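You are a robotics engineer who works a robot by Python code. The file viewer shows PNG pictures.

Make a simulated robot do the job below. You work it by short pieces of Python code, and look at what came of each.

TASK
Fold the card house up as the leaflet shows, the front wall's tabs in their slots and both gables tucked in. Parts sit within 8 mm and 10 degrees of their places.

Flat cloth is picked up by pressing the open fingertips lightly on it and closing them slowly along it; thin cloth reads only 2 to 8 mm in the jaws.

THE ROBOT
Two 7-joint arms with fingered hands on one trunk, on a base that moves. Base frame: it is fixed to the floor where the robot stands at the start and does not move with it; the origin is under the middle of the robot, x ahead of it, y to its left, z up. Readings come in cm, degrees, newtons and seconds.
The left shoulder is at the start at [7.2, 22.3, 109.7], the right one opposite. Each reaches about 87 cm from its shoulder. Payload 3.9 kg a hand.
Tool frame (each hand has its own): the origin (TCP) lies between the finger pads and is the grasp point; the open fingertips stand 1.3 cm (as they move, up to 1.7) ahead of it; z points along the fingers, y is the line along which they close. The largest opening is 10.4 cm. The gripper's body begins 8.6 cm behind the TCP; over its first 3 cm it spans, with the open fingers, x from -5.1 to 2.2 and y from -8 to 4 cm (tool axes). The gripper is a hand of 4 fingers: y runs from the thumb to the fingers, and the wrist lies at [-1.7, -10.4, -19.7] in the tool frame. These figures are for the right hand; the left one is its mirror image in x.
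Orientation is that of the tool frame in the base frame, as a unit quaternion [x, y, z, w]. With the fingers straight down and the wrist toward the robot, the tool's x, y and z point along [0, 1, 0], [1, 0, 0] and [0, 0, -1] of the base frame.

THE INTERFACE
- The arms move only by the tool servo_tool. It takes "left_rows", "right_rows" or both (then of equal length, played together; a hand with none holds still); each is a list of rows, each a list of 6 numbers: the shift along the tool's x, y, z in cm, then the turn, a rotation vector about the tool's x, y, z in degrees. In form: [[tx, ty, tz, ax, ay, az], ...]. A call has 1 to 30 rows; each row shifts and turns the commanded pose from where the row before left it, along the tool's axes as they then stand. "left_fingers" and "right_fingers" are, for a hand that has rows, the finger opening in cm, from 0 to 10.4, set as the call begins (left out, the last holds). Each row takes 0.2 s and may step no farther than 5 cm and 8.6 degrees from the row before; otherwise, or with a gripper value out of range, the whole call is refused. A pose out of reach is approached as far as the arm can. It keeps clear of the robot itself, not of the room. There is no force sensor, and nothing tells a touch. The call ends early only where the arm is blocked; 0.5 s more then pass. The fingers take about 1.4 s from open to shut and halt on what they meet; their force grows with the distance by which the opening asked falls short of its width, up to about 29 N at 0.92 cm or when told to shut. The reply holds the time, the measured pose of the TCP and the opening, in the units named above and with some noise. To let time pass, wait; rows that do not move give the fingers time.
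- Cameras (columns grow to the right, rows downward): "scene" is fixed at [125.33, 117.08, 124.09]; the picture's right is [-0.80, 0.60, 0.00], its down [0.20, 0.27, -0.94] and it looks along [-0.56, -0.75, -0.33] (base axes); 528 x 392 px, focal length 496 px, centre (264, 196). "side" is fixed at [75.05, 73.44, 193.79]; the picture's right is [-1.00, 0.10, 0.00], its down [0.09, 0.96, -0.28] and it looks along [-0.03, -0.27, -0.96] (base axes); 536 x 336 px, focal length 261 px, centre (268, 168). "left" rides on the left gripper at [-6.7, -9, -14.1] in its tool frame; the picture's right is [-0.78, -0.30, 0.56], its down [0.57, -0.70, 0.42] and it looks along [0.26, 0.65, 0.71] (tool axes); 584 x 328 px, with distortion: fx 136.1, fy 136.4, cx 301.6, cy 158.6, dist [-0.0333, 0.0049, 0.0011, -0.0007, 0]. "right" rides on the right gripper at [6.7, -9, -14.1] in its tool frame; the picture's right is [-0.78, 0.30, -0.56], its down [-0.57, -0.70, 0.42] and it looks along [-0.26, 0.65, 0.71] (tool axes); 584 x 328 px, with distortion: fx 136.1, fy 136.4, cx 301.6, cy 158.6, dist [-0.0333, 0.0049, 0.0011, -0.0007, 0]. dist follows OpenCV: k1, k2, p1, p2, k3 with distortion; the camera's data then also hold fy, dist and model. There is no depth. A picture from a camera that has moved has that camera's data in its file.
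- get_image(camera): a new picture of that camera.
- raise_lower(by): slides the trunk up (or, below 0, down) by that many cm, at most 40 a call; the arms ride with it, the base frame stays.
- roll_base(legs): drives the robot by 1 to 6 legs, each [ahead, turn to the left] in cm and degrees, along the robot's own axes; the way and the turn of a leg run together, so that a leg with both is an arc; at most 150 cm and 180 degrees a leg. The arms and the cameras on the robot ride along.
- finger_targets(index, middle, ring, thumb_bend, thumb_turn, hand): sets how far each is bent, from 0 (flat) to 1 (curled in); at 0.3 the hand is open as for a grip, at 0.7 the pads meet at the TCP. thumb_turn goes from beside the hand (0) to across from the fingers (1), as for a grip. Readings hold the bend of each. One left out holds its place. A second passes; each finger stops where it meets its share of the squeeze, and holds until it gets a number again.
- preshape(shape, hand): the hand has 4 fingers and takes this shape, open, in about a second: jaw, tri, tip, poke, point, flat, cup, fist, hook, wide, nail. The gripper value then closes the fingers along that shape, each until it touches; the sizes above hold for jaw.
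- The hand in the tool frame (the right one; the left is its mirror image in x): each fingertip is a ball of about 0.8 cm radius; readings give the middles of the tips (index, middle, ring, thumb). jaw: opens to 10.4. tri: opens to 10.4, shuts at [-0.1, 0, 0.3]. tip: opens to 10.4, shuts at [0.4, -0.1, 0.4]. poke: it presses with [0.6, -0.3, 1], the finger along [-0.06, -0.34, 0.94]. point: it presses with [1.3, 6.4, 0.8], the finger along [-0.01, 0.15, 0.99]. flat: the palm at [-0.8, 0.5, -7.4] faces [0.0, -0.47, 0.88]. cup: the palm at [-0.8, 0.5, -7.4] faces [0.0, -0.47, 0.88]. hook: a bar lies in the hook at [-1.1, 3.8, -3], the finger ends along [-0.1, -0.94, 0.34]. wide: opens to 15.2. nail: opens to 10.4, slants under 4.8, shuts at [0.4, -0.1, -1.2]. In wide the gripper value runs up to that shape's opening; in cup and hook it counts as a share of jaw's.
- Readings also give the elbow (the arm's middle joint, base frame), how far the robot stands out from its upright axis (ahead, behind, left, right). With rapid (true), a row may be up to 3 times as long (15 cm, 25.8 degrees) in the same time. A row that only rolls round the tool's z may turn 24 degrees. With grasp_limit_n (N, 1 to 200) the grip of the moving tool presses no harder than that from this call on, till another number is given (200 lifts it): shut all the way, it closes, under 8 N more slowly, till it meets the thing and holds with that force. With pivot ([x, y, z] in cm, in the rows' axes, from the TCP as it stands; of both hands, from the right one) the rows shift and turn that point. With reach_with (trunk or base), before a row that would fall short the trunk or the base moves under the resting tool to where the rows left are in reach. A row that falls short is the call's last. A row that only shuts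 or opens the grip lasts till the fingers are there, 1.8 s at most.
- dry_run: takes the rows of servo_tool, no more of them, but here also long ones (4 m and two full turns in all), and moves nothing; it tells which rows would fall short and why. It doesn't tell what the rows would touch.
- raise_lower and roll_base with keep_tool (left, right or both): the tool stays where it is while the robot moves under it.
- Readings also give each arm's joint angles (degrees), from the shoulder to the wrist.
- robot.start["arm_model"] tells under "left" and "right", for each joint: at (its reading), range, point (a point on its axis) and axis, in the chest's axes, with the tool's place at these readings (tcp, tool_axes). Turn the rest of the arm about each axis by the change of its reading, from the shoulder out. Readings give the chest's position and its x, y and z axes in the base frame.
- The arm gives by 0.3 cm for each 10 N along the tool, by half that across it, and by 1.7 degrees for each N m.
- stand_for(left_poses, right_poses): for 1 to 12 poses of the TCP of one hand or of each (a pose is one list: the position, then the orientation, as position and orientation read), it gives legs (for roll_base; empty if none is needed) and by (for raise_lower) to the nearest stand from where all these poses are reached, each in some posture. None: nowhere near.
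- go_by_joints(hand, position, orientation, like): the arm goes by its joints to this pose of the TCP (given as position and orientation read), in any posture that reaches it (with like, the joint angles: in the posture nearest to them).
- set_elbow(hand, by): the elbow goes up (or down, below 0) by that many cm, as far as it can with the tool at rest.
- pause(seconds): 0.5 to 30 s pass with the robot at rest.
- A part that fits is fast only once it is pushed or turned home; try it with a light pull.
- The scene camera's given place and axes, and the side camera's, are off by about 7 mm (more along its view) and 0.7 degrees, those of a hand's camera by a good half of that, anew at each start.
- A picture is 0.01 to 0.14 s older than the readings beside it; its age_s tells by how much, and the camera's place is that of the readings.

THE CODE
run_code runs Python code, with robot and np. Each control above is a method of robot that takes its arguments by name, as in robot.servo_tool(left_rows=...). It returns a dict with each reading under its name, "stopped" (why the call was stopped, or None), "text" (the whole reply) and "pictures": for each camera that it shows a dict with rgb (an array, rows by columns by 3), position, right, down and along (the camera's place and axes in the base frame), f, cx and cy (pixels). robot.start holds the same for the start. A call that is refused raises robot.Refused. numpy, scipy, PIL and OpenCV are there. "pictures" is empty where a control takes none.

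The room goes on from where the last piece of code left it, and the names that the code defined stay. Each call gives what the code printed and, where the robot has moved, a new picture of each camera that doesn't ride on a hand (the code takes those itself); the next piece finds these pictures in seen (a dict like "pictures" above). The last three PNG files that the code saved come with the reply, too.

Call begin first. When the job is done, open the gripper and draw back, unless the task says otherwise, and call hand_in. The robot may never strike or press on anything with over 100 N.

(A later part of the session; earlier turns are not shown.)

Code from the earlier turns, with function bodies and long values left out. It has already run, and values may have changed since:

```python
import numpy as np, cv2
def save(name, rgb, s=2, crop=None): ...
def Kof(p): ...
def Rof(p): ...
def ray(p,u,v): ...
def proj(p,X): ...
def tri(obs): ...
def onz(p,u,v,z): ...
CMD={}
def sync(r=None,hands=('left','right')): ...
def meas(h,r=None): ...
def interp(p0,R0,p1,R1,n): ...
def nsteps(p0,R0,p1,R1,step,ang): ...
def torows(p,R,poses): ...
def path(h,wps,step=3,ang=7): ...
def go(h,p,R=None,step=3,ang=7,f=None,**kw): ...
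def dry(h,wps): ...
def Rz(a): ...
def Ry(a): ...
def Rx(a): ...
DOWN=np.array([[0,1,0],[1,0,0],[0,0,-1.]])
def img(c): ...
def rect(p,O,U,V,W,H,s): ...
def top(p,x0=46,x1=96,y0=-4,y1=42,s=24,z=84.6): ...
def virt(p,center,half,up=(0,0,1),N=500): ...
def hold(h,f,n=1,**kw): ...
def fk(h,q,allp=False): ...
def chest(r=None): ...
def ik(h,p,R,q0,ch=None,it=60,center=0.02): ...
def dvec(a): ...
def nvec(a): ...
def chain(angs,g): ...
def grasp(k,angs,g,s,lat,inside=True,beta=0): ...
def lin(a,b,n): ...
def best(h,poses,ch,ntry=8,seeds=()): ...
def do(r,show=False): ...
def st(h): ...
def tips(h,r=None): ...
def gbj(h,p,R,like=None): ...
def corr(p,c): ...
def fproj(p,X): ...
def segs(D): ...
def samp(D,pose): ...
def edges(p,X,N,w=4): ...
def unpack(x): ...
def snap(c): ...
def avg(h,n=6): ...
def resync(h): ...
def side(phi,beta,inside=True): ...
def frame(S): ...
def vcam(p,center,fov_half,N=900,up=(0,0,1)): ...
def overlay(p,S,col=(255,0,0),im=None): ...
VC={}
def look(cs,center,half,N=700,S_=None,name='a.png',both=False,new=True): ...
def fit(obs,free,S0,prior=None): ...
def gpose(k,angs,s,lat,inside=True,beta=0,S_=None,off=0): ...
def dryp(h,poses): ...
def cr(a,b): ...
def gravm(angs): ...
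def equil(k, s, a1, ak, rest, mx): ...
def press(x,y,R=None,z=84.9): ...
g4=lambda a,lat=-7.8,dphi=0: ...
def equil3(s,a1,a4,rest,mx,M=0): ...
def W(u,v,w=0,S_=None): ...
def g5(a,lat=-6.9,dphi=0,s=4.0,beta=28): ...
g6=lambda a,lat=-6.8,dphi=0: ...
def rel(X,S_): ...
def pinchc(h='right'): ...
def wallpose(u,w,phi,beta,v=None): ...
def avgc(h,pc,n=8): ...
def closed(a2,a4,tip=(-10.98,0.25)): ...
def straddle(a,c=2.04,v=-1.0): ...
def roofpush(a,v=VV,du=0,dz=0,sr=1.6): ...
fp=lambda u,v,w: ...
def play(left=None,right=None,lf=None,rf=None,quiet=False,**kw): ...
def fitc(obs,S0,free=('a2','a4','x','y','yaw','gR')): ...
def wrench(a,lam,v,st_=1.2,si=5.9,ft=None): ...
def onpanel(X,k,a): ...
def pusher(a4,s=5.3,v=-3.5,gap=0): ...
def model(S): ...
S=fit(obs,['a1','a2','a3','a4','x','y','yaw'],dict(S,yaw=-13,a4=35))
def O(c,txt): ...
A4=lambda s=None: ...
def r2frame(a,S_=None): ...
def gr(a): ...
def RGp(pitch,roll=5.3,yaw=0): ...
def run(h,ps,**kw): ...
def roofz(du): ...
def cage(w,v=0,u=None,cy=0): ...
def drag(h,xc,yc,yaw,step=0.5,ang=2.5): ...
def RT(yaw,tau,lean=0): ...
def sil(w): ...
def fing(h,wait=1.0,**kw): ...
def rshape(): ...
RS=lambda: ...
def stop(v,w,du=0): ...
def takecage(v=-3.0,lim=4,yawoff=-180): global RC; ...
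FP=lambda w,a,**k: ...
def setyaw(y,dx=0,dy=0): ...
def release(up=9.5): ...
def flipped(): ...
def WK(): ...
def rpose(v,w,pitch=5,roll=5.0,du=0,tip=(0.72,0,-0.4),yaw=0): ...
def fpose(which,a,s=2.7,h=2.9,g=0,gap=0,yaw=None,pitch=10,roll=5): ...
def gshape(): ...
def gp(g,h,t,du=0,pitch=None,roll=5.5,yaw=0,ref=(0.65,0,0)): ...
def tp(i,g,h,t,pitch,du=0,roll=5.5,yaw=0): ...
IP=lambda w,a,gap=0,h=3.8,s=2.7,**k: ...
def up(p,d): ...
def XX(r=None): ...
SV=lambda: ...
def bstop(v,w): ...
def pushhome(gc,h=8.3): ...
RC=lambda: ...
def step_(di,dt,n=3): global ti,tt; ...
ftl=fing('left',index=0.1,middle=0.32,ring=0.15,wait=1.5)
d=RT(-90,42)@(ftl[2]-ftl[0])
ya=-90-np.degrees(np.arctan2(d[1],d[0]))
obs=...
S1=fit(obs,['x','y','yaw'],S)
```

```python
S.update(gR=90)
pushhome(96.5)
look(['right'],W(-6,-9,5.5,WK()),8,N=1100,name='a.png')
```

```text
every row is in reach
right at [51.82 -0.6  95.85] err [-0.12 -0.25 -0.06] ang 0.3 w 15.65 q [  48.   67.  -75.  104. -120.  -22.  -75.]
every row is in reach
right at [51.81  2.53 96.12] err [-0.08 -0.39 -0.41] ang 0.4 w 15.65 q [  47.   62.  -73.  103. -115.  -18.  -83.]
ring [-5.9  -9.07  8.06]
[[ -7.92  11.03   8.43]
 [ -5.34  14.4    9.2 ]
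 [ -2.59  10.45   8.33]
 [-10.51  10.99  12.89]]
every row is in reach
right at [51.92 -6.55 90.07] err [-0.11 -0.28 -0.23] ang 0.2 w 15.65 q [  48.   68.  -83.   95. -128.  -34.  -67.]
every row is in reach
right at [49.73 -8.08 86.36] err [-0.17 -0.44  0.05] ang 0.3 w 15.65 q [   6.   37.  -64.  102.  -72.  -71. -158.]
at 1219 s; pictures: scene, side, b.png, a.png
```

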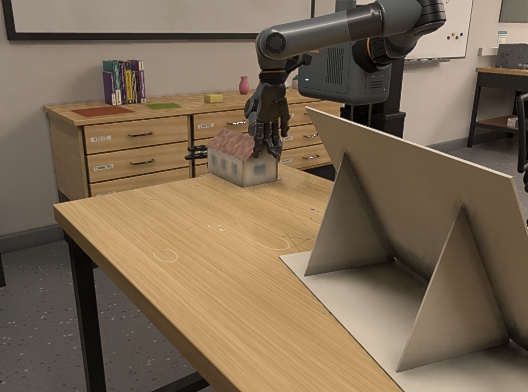

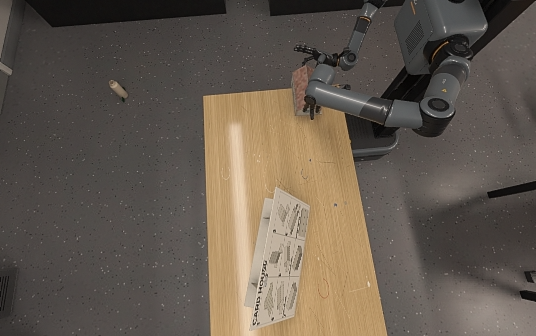

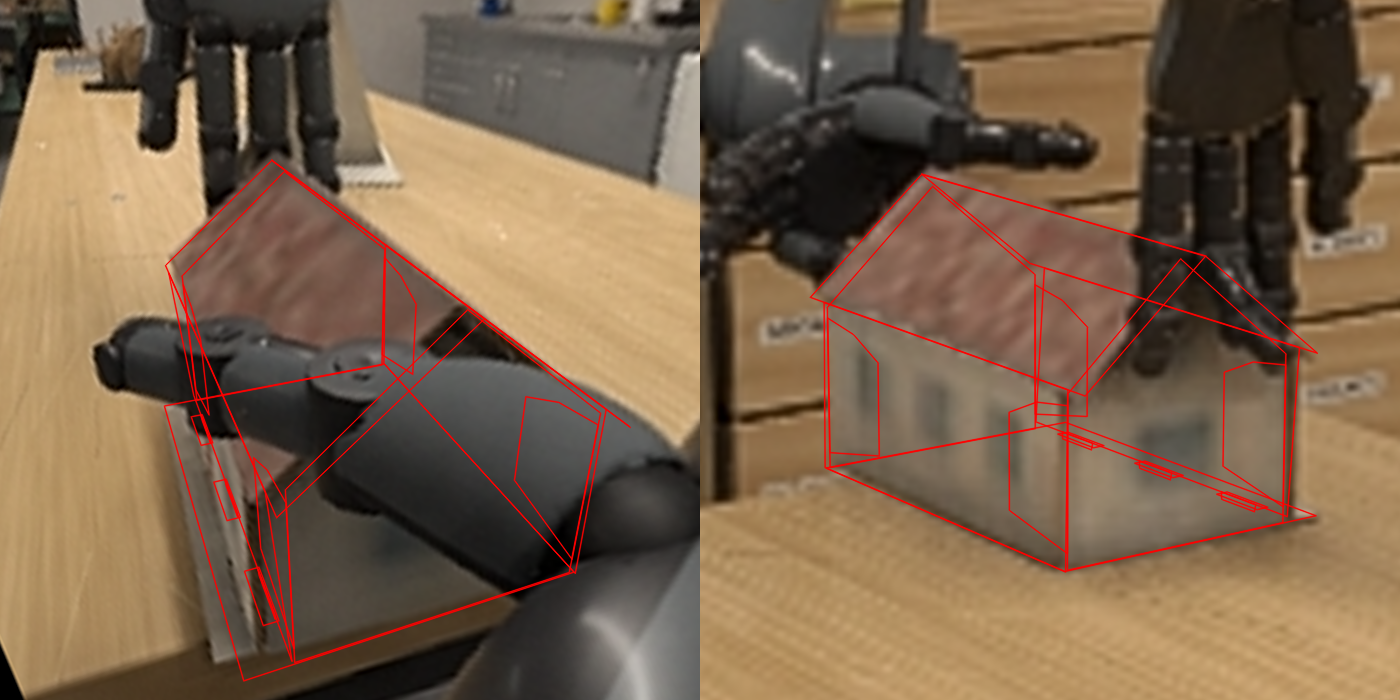

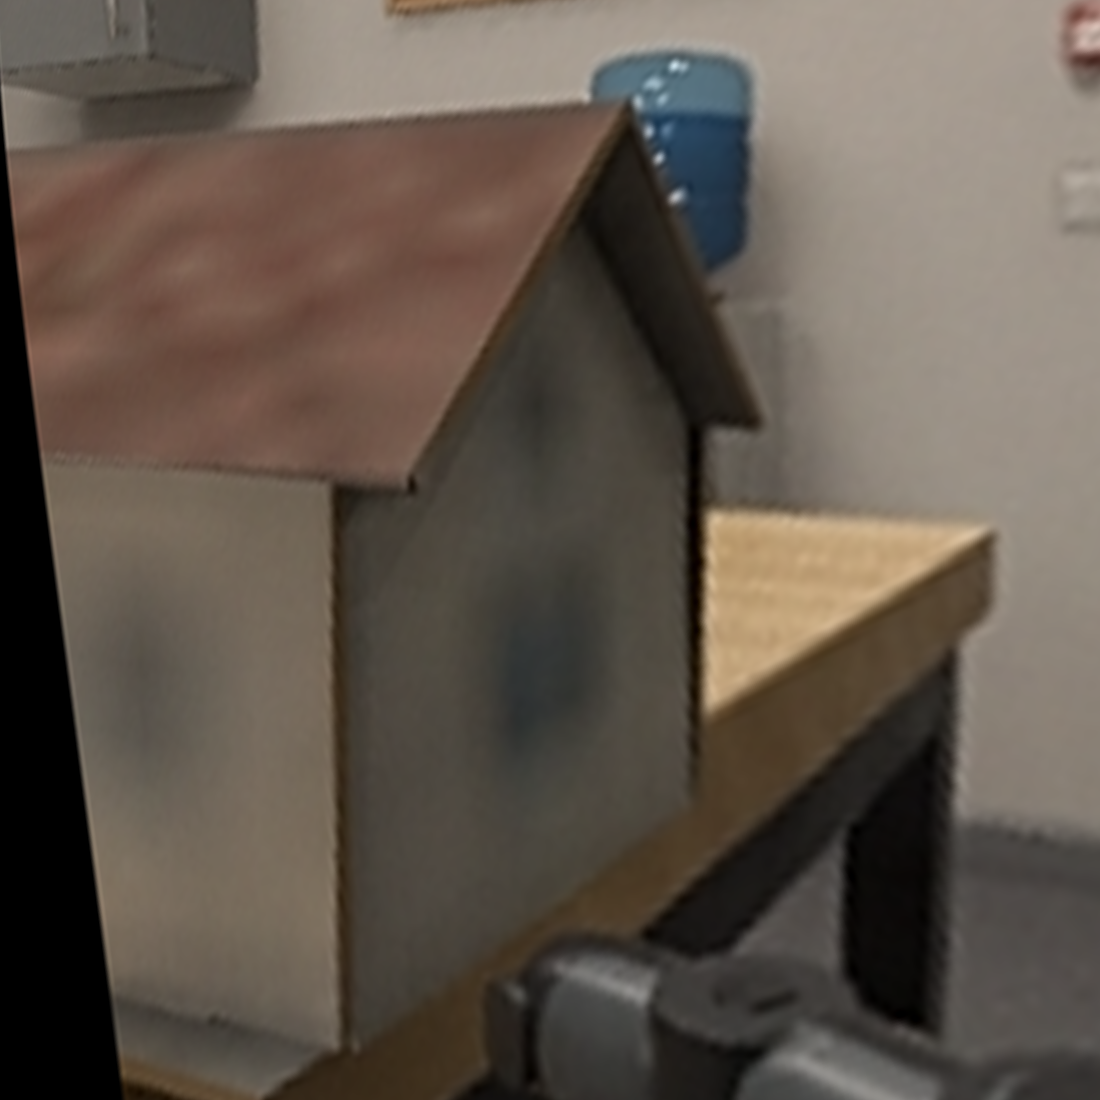

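```python
run('left',path('left',[bstop(13,8.4),bstop(14,16)],step=1.2))
look(['scene','right','left'],W(-5.4,0,6),dict(left=16,scene=15,right=13),N=650,name='d.png')
VC0=dict(VC)
run('right',path('right',[rpose(-23,3,pitch=0,yaw=-30,du=-2),rpose(-30,8,pitch=0,du=3)],step=2))
r=do(robot.raise_lower(by=8,keep_tool='both')); resync('right'); resync('left')
do(robot.preshape(shape='wide',hand='left')); do(robot.pause(seconds=2)); resync('left')
RC=lambda:Rz(S['yaw']-180)@DOWN
run('left',path('left',[((53,29,109),RT(-130,15)),(W(-5.45,6,22),RT(-150,0)),cage(17,u=-5.45,v=0)],step=2,ang=6))
look(['scene','left','right'],W(-5.4,0,6),{'left':16,'scene':15,'right':14},N=650,name='e.png',both=True)
```

```text
every row is in reach
left at [ 50.99  32.24 105.83] err [ 0.01 -0.12  0.02] ang 0.1 w 3.69 q [ 99.  82. -94.  92. -75.  88. 116.]
every row is in reach
right at [ 55.56 -18.79  92.35] err [-0.12 -0.4   0.04] ang 0.3 w 15.65 q [  50.   77.  -82.   86. -143.  -45.  -46.]
every row is in reach
left at [ 52.24  11.1  102.01] err [ 0.01 -0.06 -0.02] ang 0.3 w 15.17 q [ 86.  41. -93.  61. -56. 105.  35.]
at 1242 s; pictures: scene, side, d.png, e.png
```

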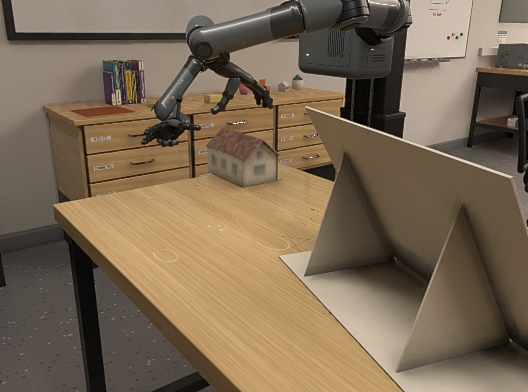

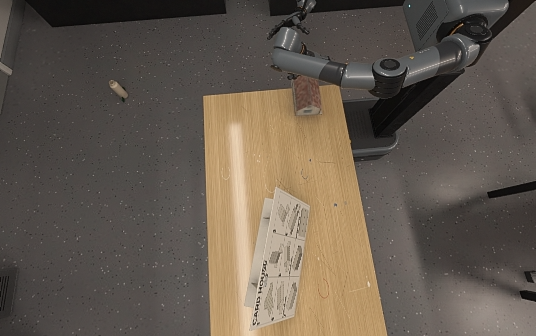

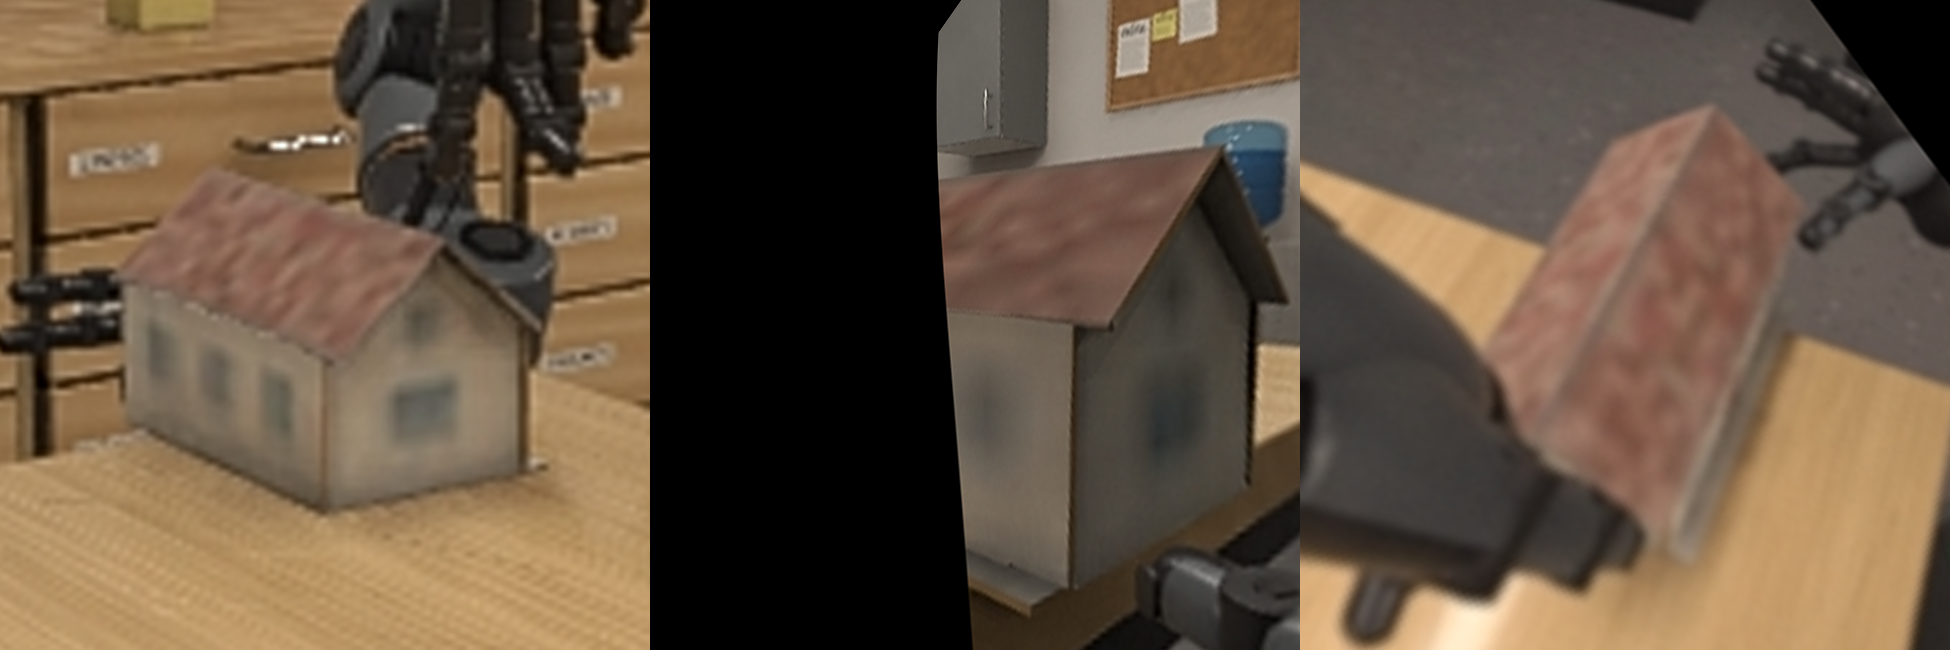

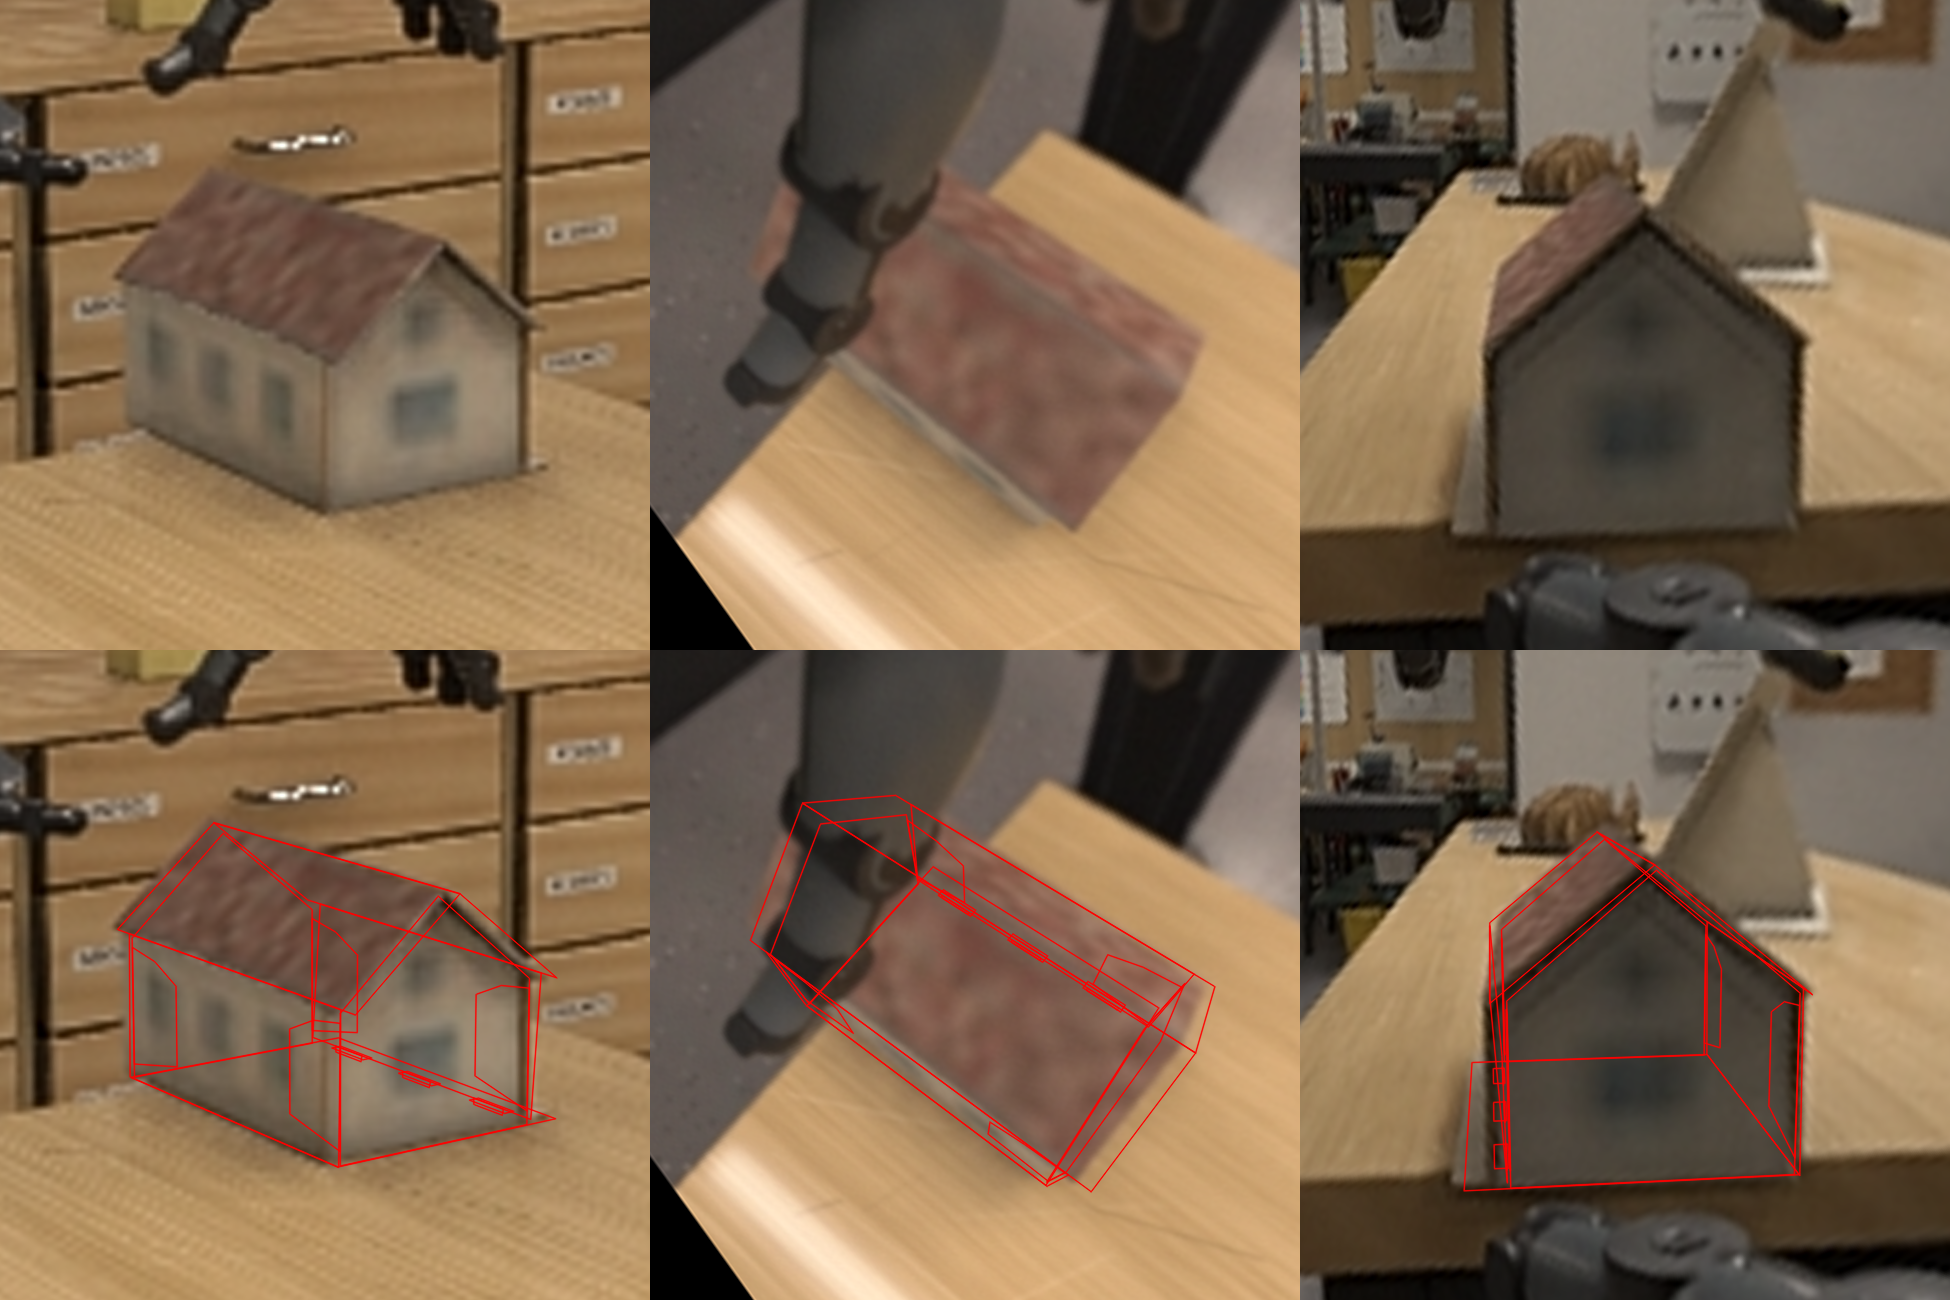

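```python
obs=O('scene','r11L 442 245;r11R 208 170;r10L 334 364;r21L 544 327;flfL 325 514;flnL 547 467;r10R 114 275')+O('left','r10L 424 531;r21L 555 333')+O('right','r11R 343 214;r10R 511 340;r21R 185 351;flnR 152 535;flfR 497 527')
S1=fit(obs,['x','y','yaw'],S); S.update(x=S1['x'],y=S1['y'],yaw=S1['yaw'])
takecage(v=1,lim=3,yawoff=-180)
drag('left',52,22,0)
release(11); resync('left')
look(['scene','left','right'],W(-5.4,0,6),{'left':16,'scene':15,'right':14},N=650,name='e.png',both=True)
```

```text
{'x': 57.69, 'y': 10.51, 'yaw': -0.82} res [0.23 0.19 0.25 0.07 0.1  0.06 0.02 0.21 0.15 0.18 0.3  0.21 0.37 0.18]
every row is in reach
left at [52.35 11.57 91.06] err [ 0.1  -0.02 -0.07] ang 0.3 w 13.85 q [ 78.  34. -96.  52. -60.  98.  28.]
12.09
[[-11.68   2.25   6.13]
 [-11.64  -0.14   5.85]
 [-11.38  -2.58   6.19]
 [  1.62   1.01   6.36]]
every row is in reach
left at [52.06 23.   91.33] err [0.06 0.   0.2 ] ang 0.6 w 10.83 q [ 76.  48. -99.  57. -62.  98.  19.]
every row is in reach
left at [ 51.87  23.16 102.24] err [-0.13  0.16  0.11] ang 0.2 w 13.95 q [ 84.  56. -95.  66. -60. 107.  24.]
at 1258 s; pictures: scene, side, e.png
```

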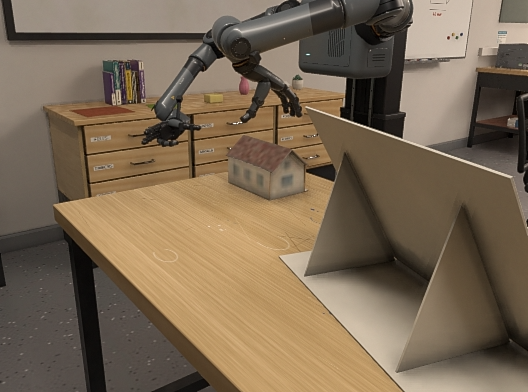

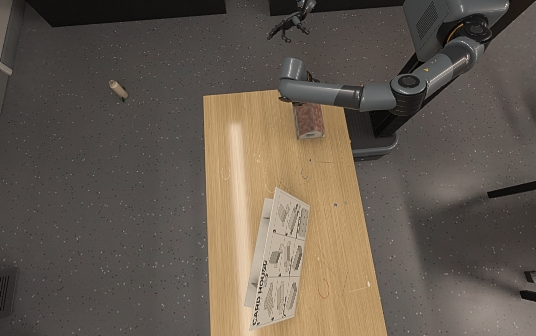

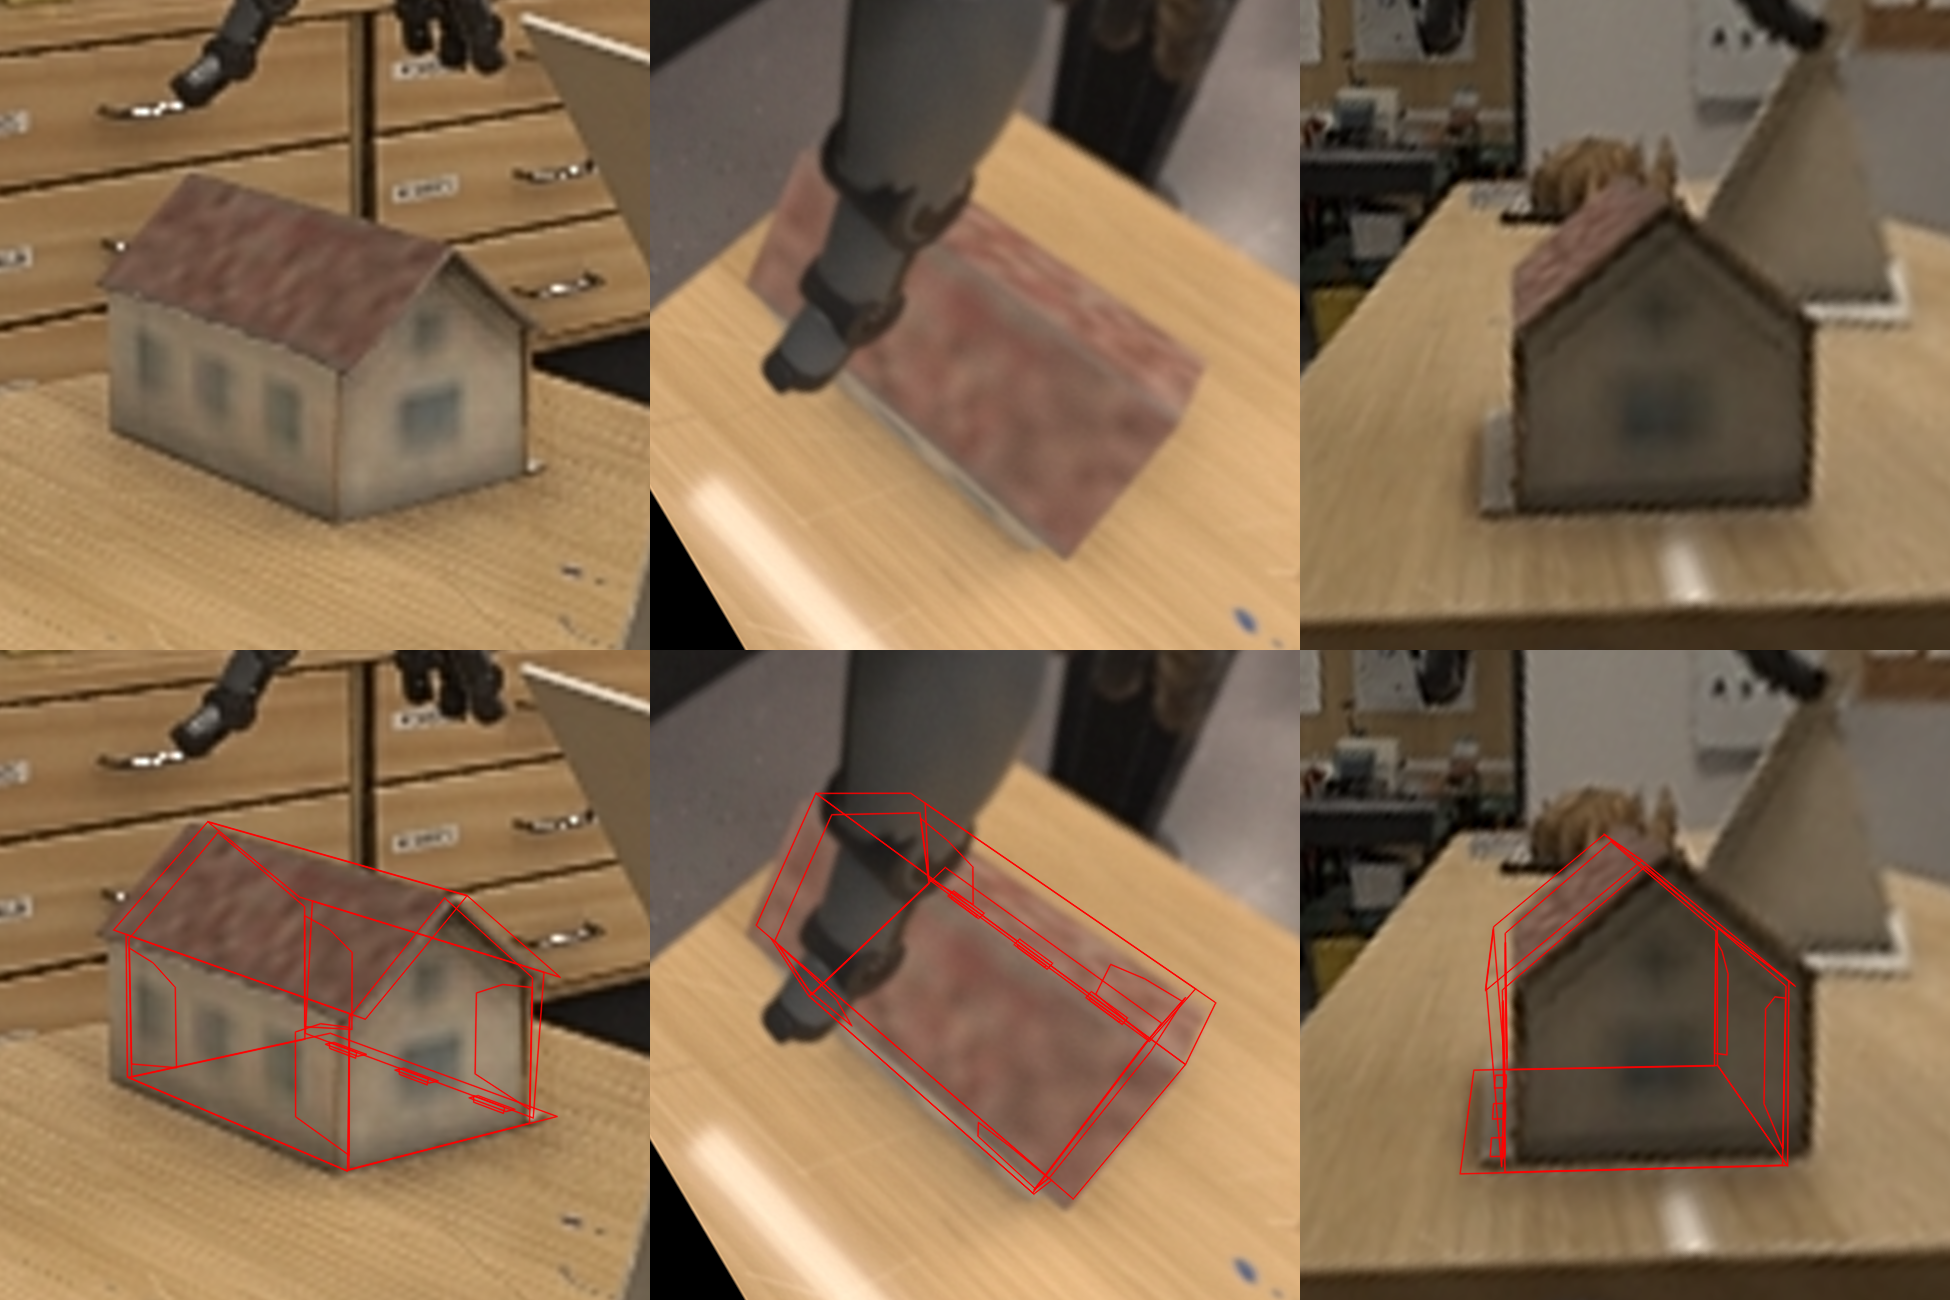

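```python
obs=O('scene','r11L 452 249;r11R 193 174;r10L 352 375;r21L 545 330;flfL 338 520;flnL 543 467;r10R 98 288;flfR 112 432')+O('left','r10L 417 560;r21L 556 363;r10R 97 288')+O('right','r11R 370 212;r10R 519 330;flnR 180 516;flfR 510 503')
S1=fit(obs,['x','y','yaw','a1','a2','a3'],S); S.update(S1)
p,R=CMD['left']
run('left',path('left',[(p+[0,0,8],R),((46,30,114),RT(-130,5))],step=2.5))
R1=Rz(-50)@RGp(-8,5)
ps=path('right',[((48,-10,95),Rz(-30)@RGp(0,5)),((42,0,94),R1),((40,7,92.5),R1)],step=1.5)
run('right',ps); print(np.round(tips('right'),1)); print(snap('right')['position'])
look(['right'],W(-10.9,0,3.5),11,N=1200,name='a.png')
```

```text
{'x': 58.2, 'y': 22.12, 'yaw': 0.8, 'a1': 90.47, 'a2': 50.06, 'a3': 79.69} res [0.16 0.06 0.16 0.09 0.19 0.13 0.24 0.1  0.17 0.03 0.2  0.12 0.17 0.29
 0.39]
every row is in reach
left at [ 45.87  30.07 114.12] err [-0.13  0.07  0.12] ang 0.1 w 13.95 q [ 92.  90. -95.  90. -44.  95.  65.]
every row is in reach
right at [39.88  6.92 92.5 ] err [-0.12 -0.08  0.  ] ang 0.3 w 15.65 q [   2.   22.  -76.  100.  -76.  -72. -172.]
[[44.5 -1.5 93.6]
 [45.  -2.3 90.8]
 [39.8  6.1 89.5]
 [34.4 12.3 93.2]]
[ 24.37   4.89 101.89]
at 1266 s; pictures: scene, side, a.png
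```

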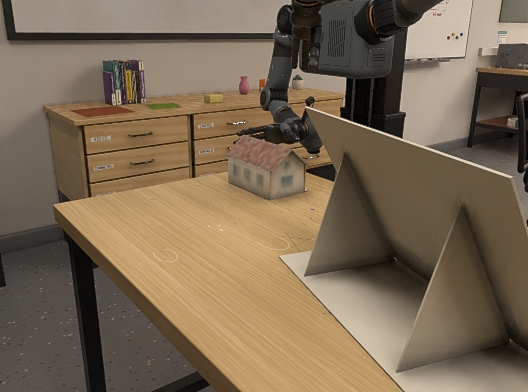

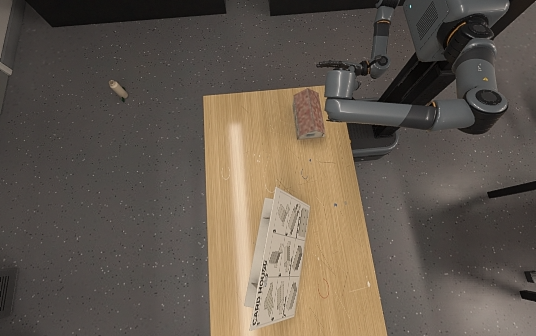

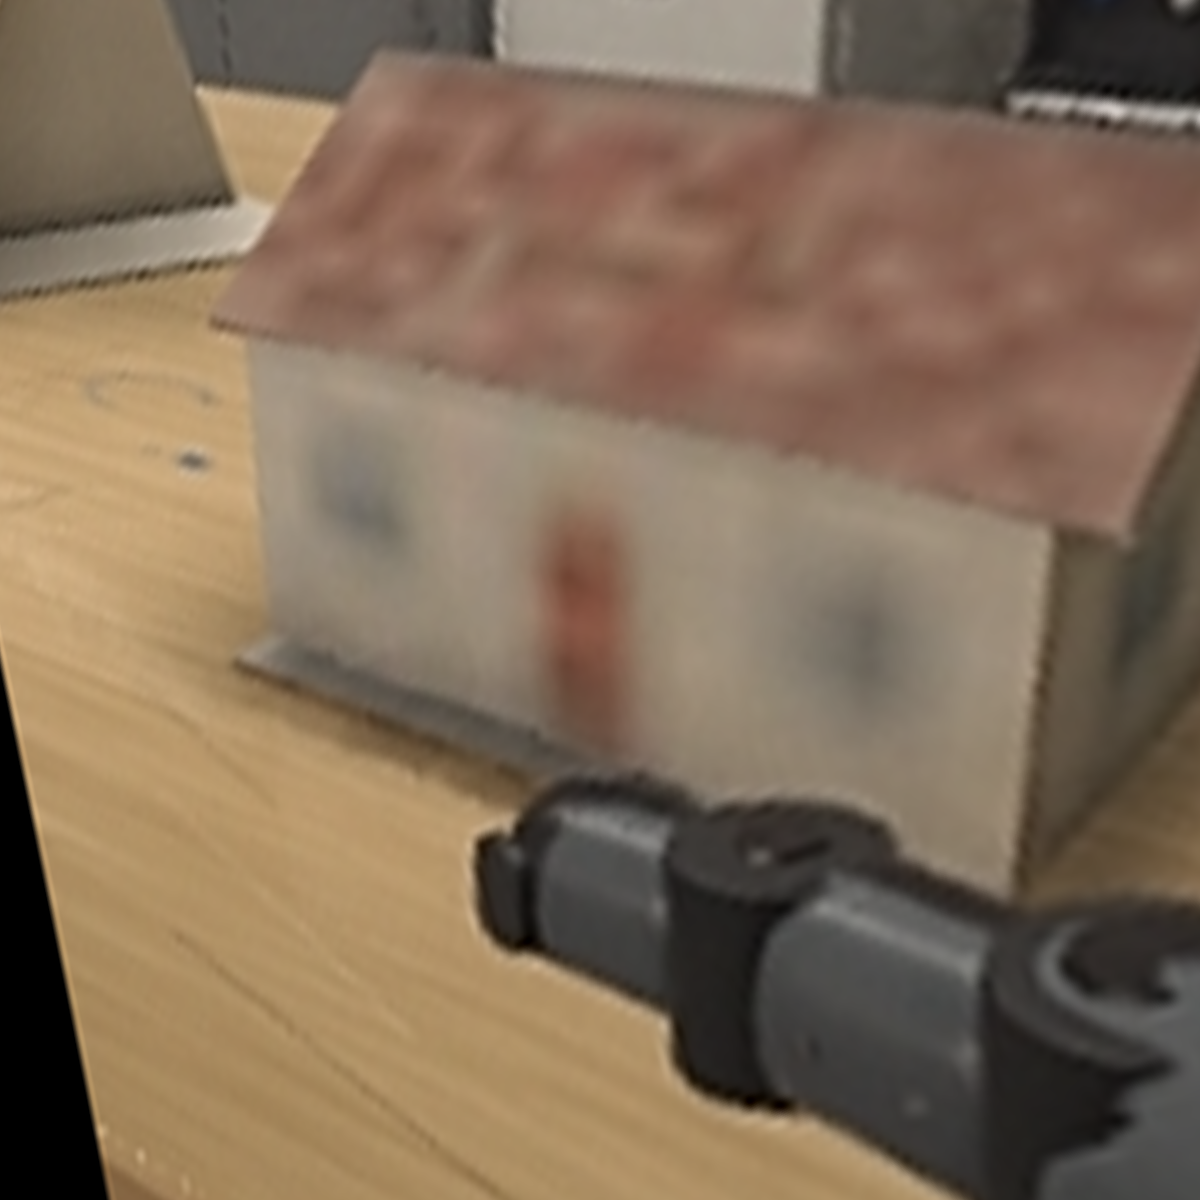

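```python
fing('right',thumb_bend=0.55)
acc=[]
for i in range(6):
    p_=snap('right'); acc.append(vcam(p_,W(-10.9,0,3.5),12,1200,(0,0,1))['rgb'].astype(float))
save('a.png',np.mean(acc,0).astype(np.uint8),1)
```

```text
at 1268 s; pictures: scene, side, a.png
```

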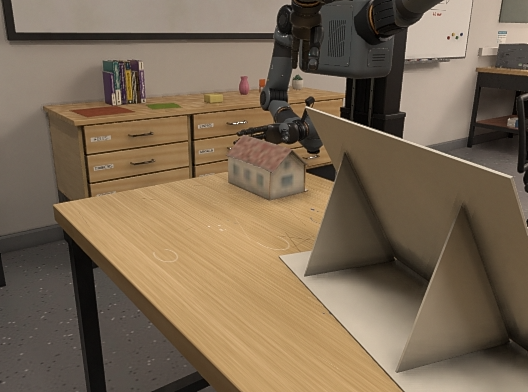

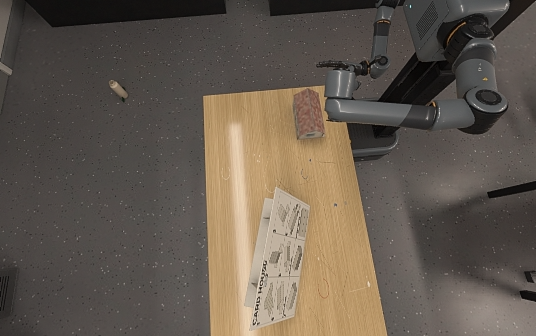

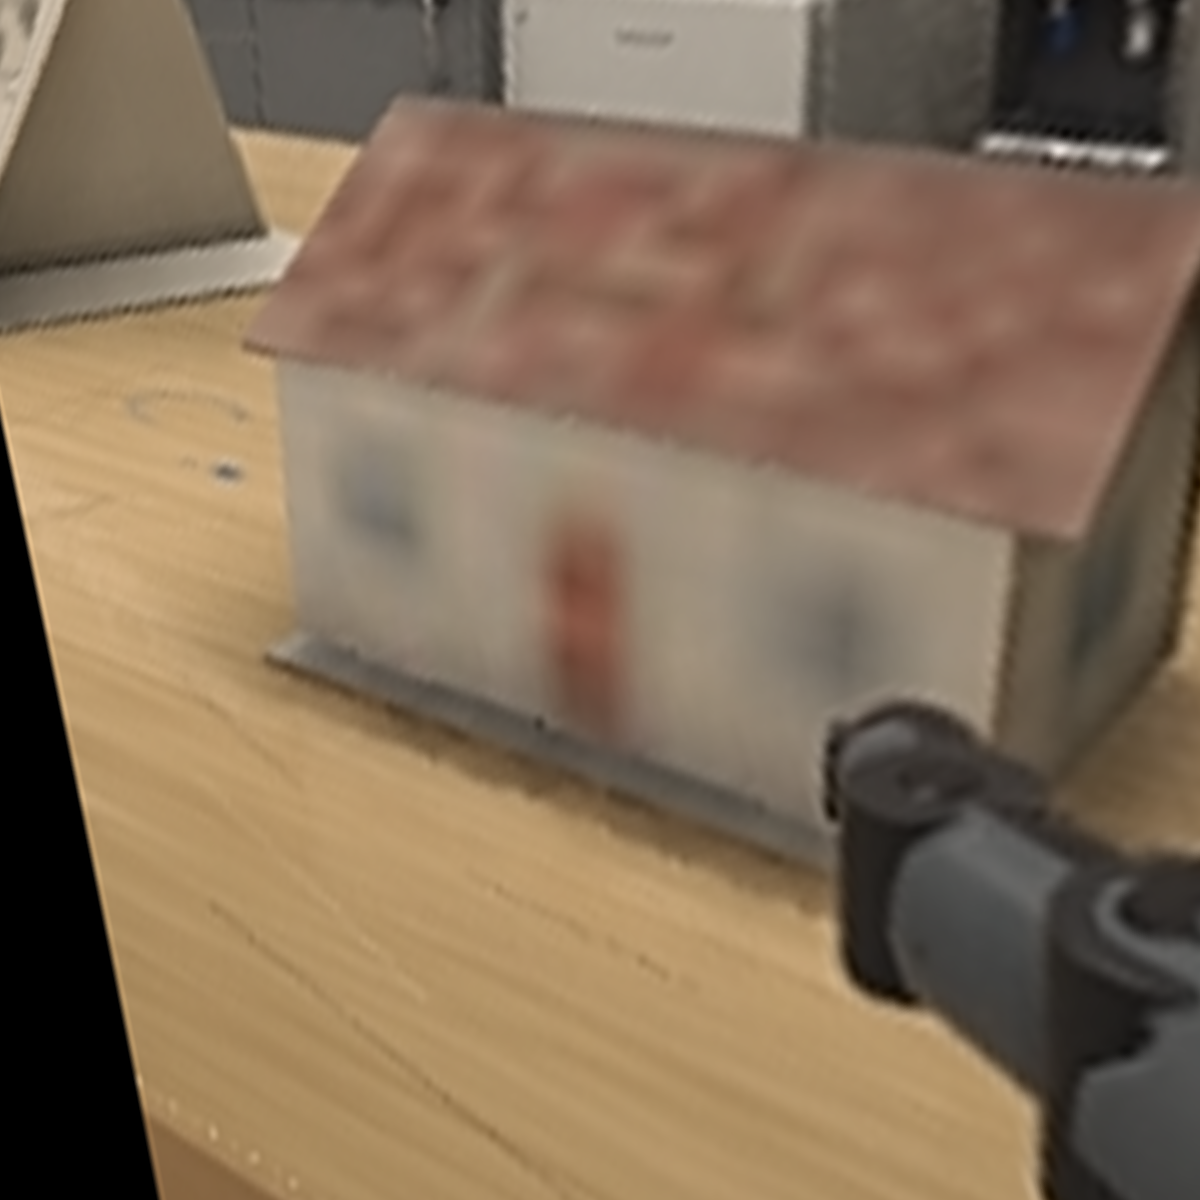

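```python
fing('right',thumb_bend=0.1)
run('right',path('right',[((42,0,94),R1),((44,-6,93),Rz(-40)@RGp(0,5))],step=2))
do(robot.preshape(shape='jaw',hand='left')); do(robot.pause(seconds=1)); resync('left')
hold('left',5,n=3,grasp_limit_n=200)
run('left',path('left',[((40,38,108),RT(-90,0)),((38,38,95),RT(-62,0))],step=2,ang=6)); print(snap('left')['position'])
look(['left'],W(-5.4,8.5,5.5),8.5,N=900,name='a.png')
look(['right'],W(-5.4,-8.5,5.5),8.5,N=900,name='b.png')
```

```text
every row is in reach
right at [43.8  -6.19 93.12] err [-0.2  -0.19  0.12] ang 0.3 w 15.3 q [   6.   52.  -70.  108.  -82.  -56. -143.]
every row is in reach
left at [38.05 37.98 94.91] err [ 0.05 -0.02 -0.09] ang 0.3 w 5.0 q [  67.  116. -112.  112.  -26.   38.   76.]
[ 28.09  42.83 109.09]
at 1283 s; pictures: scene, side, a.png, b.png
```

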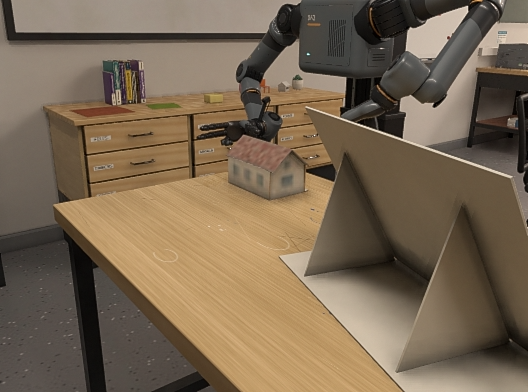

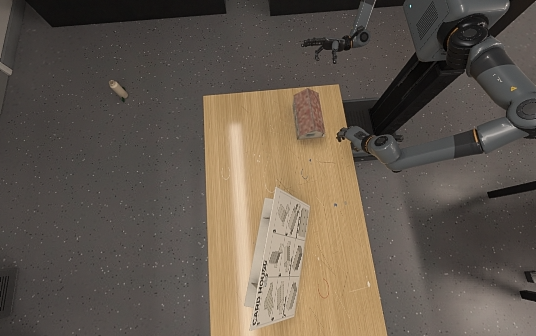

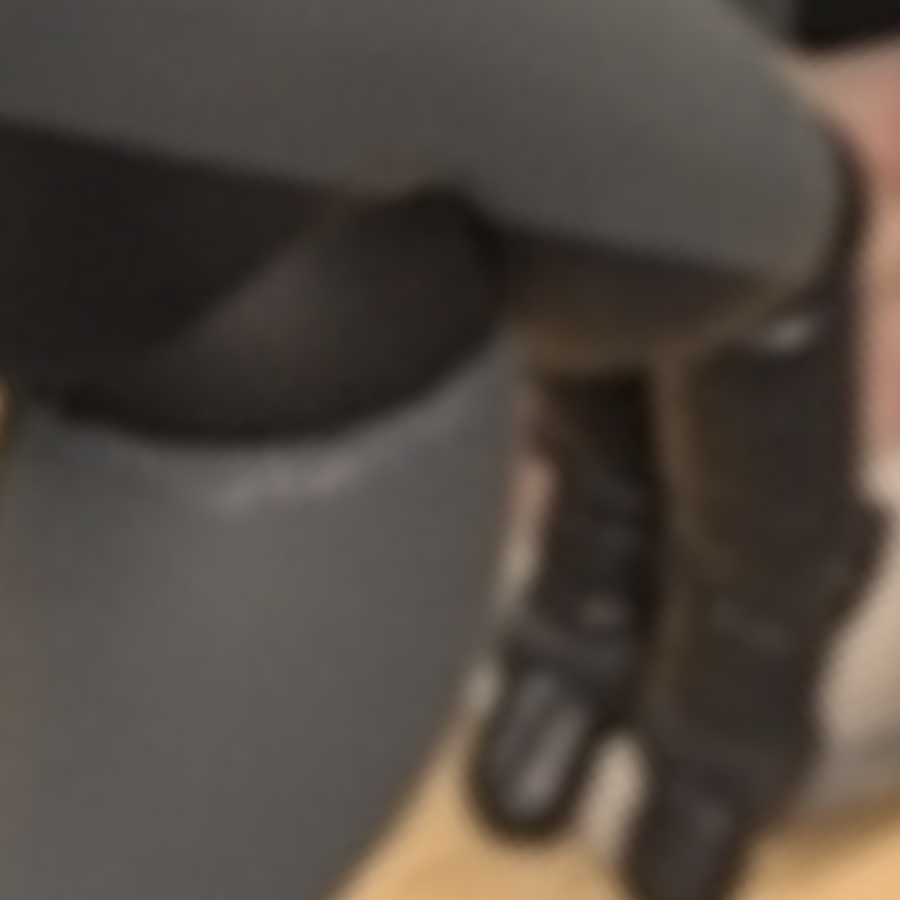

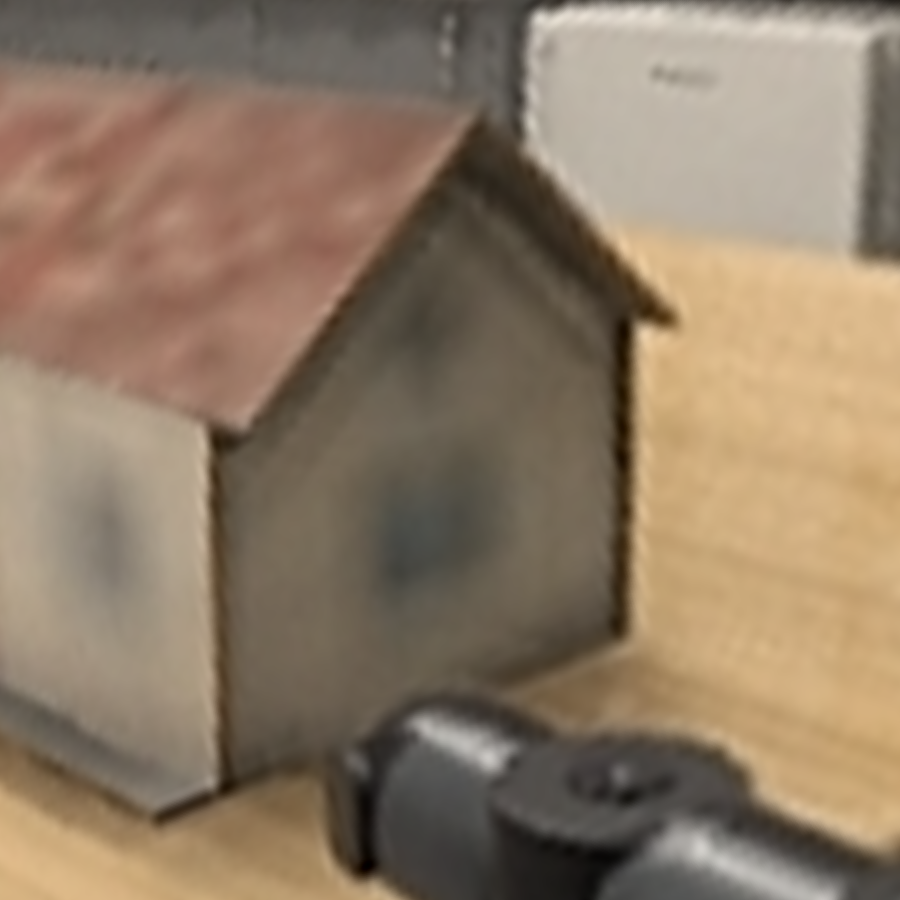

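```python
run('left',path('left',[((46,44,97),RT(-62,0))],step=2,ang=6))
look(['left'],W(-5.4,8.5,5.5),9,N=800,name='b.png')
run('left',path('left',[((40,42,108),RT(-70,0))],step=2,ang=6)); hold('left',10.4,n=3)
run('right',path('right',[((44,-16,100),Rz(-30)@RGp(0,5))],step=2))
do(robot.preshape(shape='jaw',hand='right')); do(robot.pause(seconds=20))
acc=[]
for i in range(6):
    p_=snap('scene'); acc.append(vcam(p_,W(-5.4,0,5.5),14,900,(0,0,1))['rgb'].astype(float))
save('a.png',np.mean(acc,0).astype(np.uint8),1)
look(['right','side'],W(-5.4,0,5.5),dict(right=13,side=15),N=700,name='c.png'); st('left'); st('right')
```

```text
every row is in reach
left at [46.03 44.03 97.02] err [0.03 0.03 0.02] ang 0.3 w 5.0 q [  68.  105. -107.   90.  -21.   50.   76.]
every row is in reach
left at [ 40.25  41.92 108.11] err [ 0.25 -0.08  0.11] ang 0.4 w 5.0 q [ 73. 121. -97. 103. -32.  65.  84.]
every row is in reach
right at [ 43.85 -16.04 100.13] err [-0.15 -0.04  0.13] ang 0.3 w 15.32 q [   8.   84.  -64.  120.  -89.  -47. -117.]
left [ 40.19  41.97 107.96] q [72.9, 121.4, -97.5, 103.1, -32.0, 64.8, 84.4] el [4.87, 49.25, 136.47] w 10.26
right [ 43.83 -16.02 100.09] q [7.8, 83.7, -63.6, 120.1, -88.9, -46.8, -117.0] el [10.63, -50.84, 120.48] w 10.41
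at 1311 s; pictures: scene, side, b.png, a.png, c.png
```

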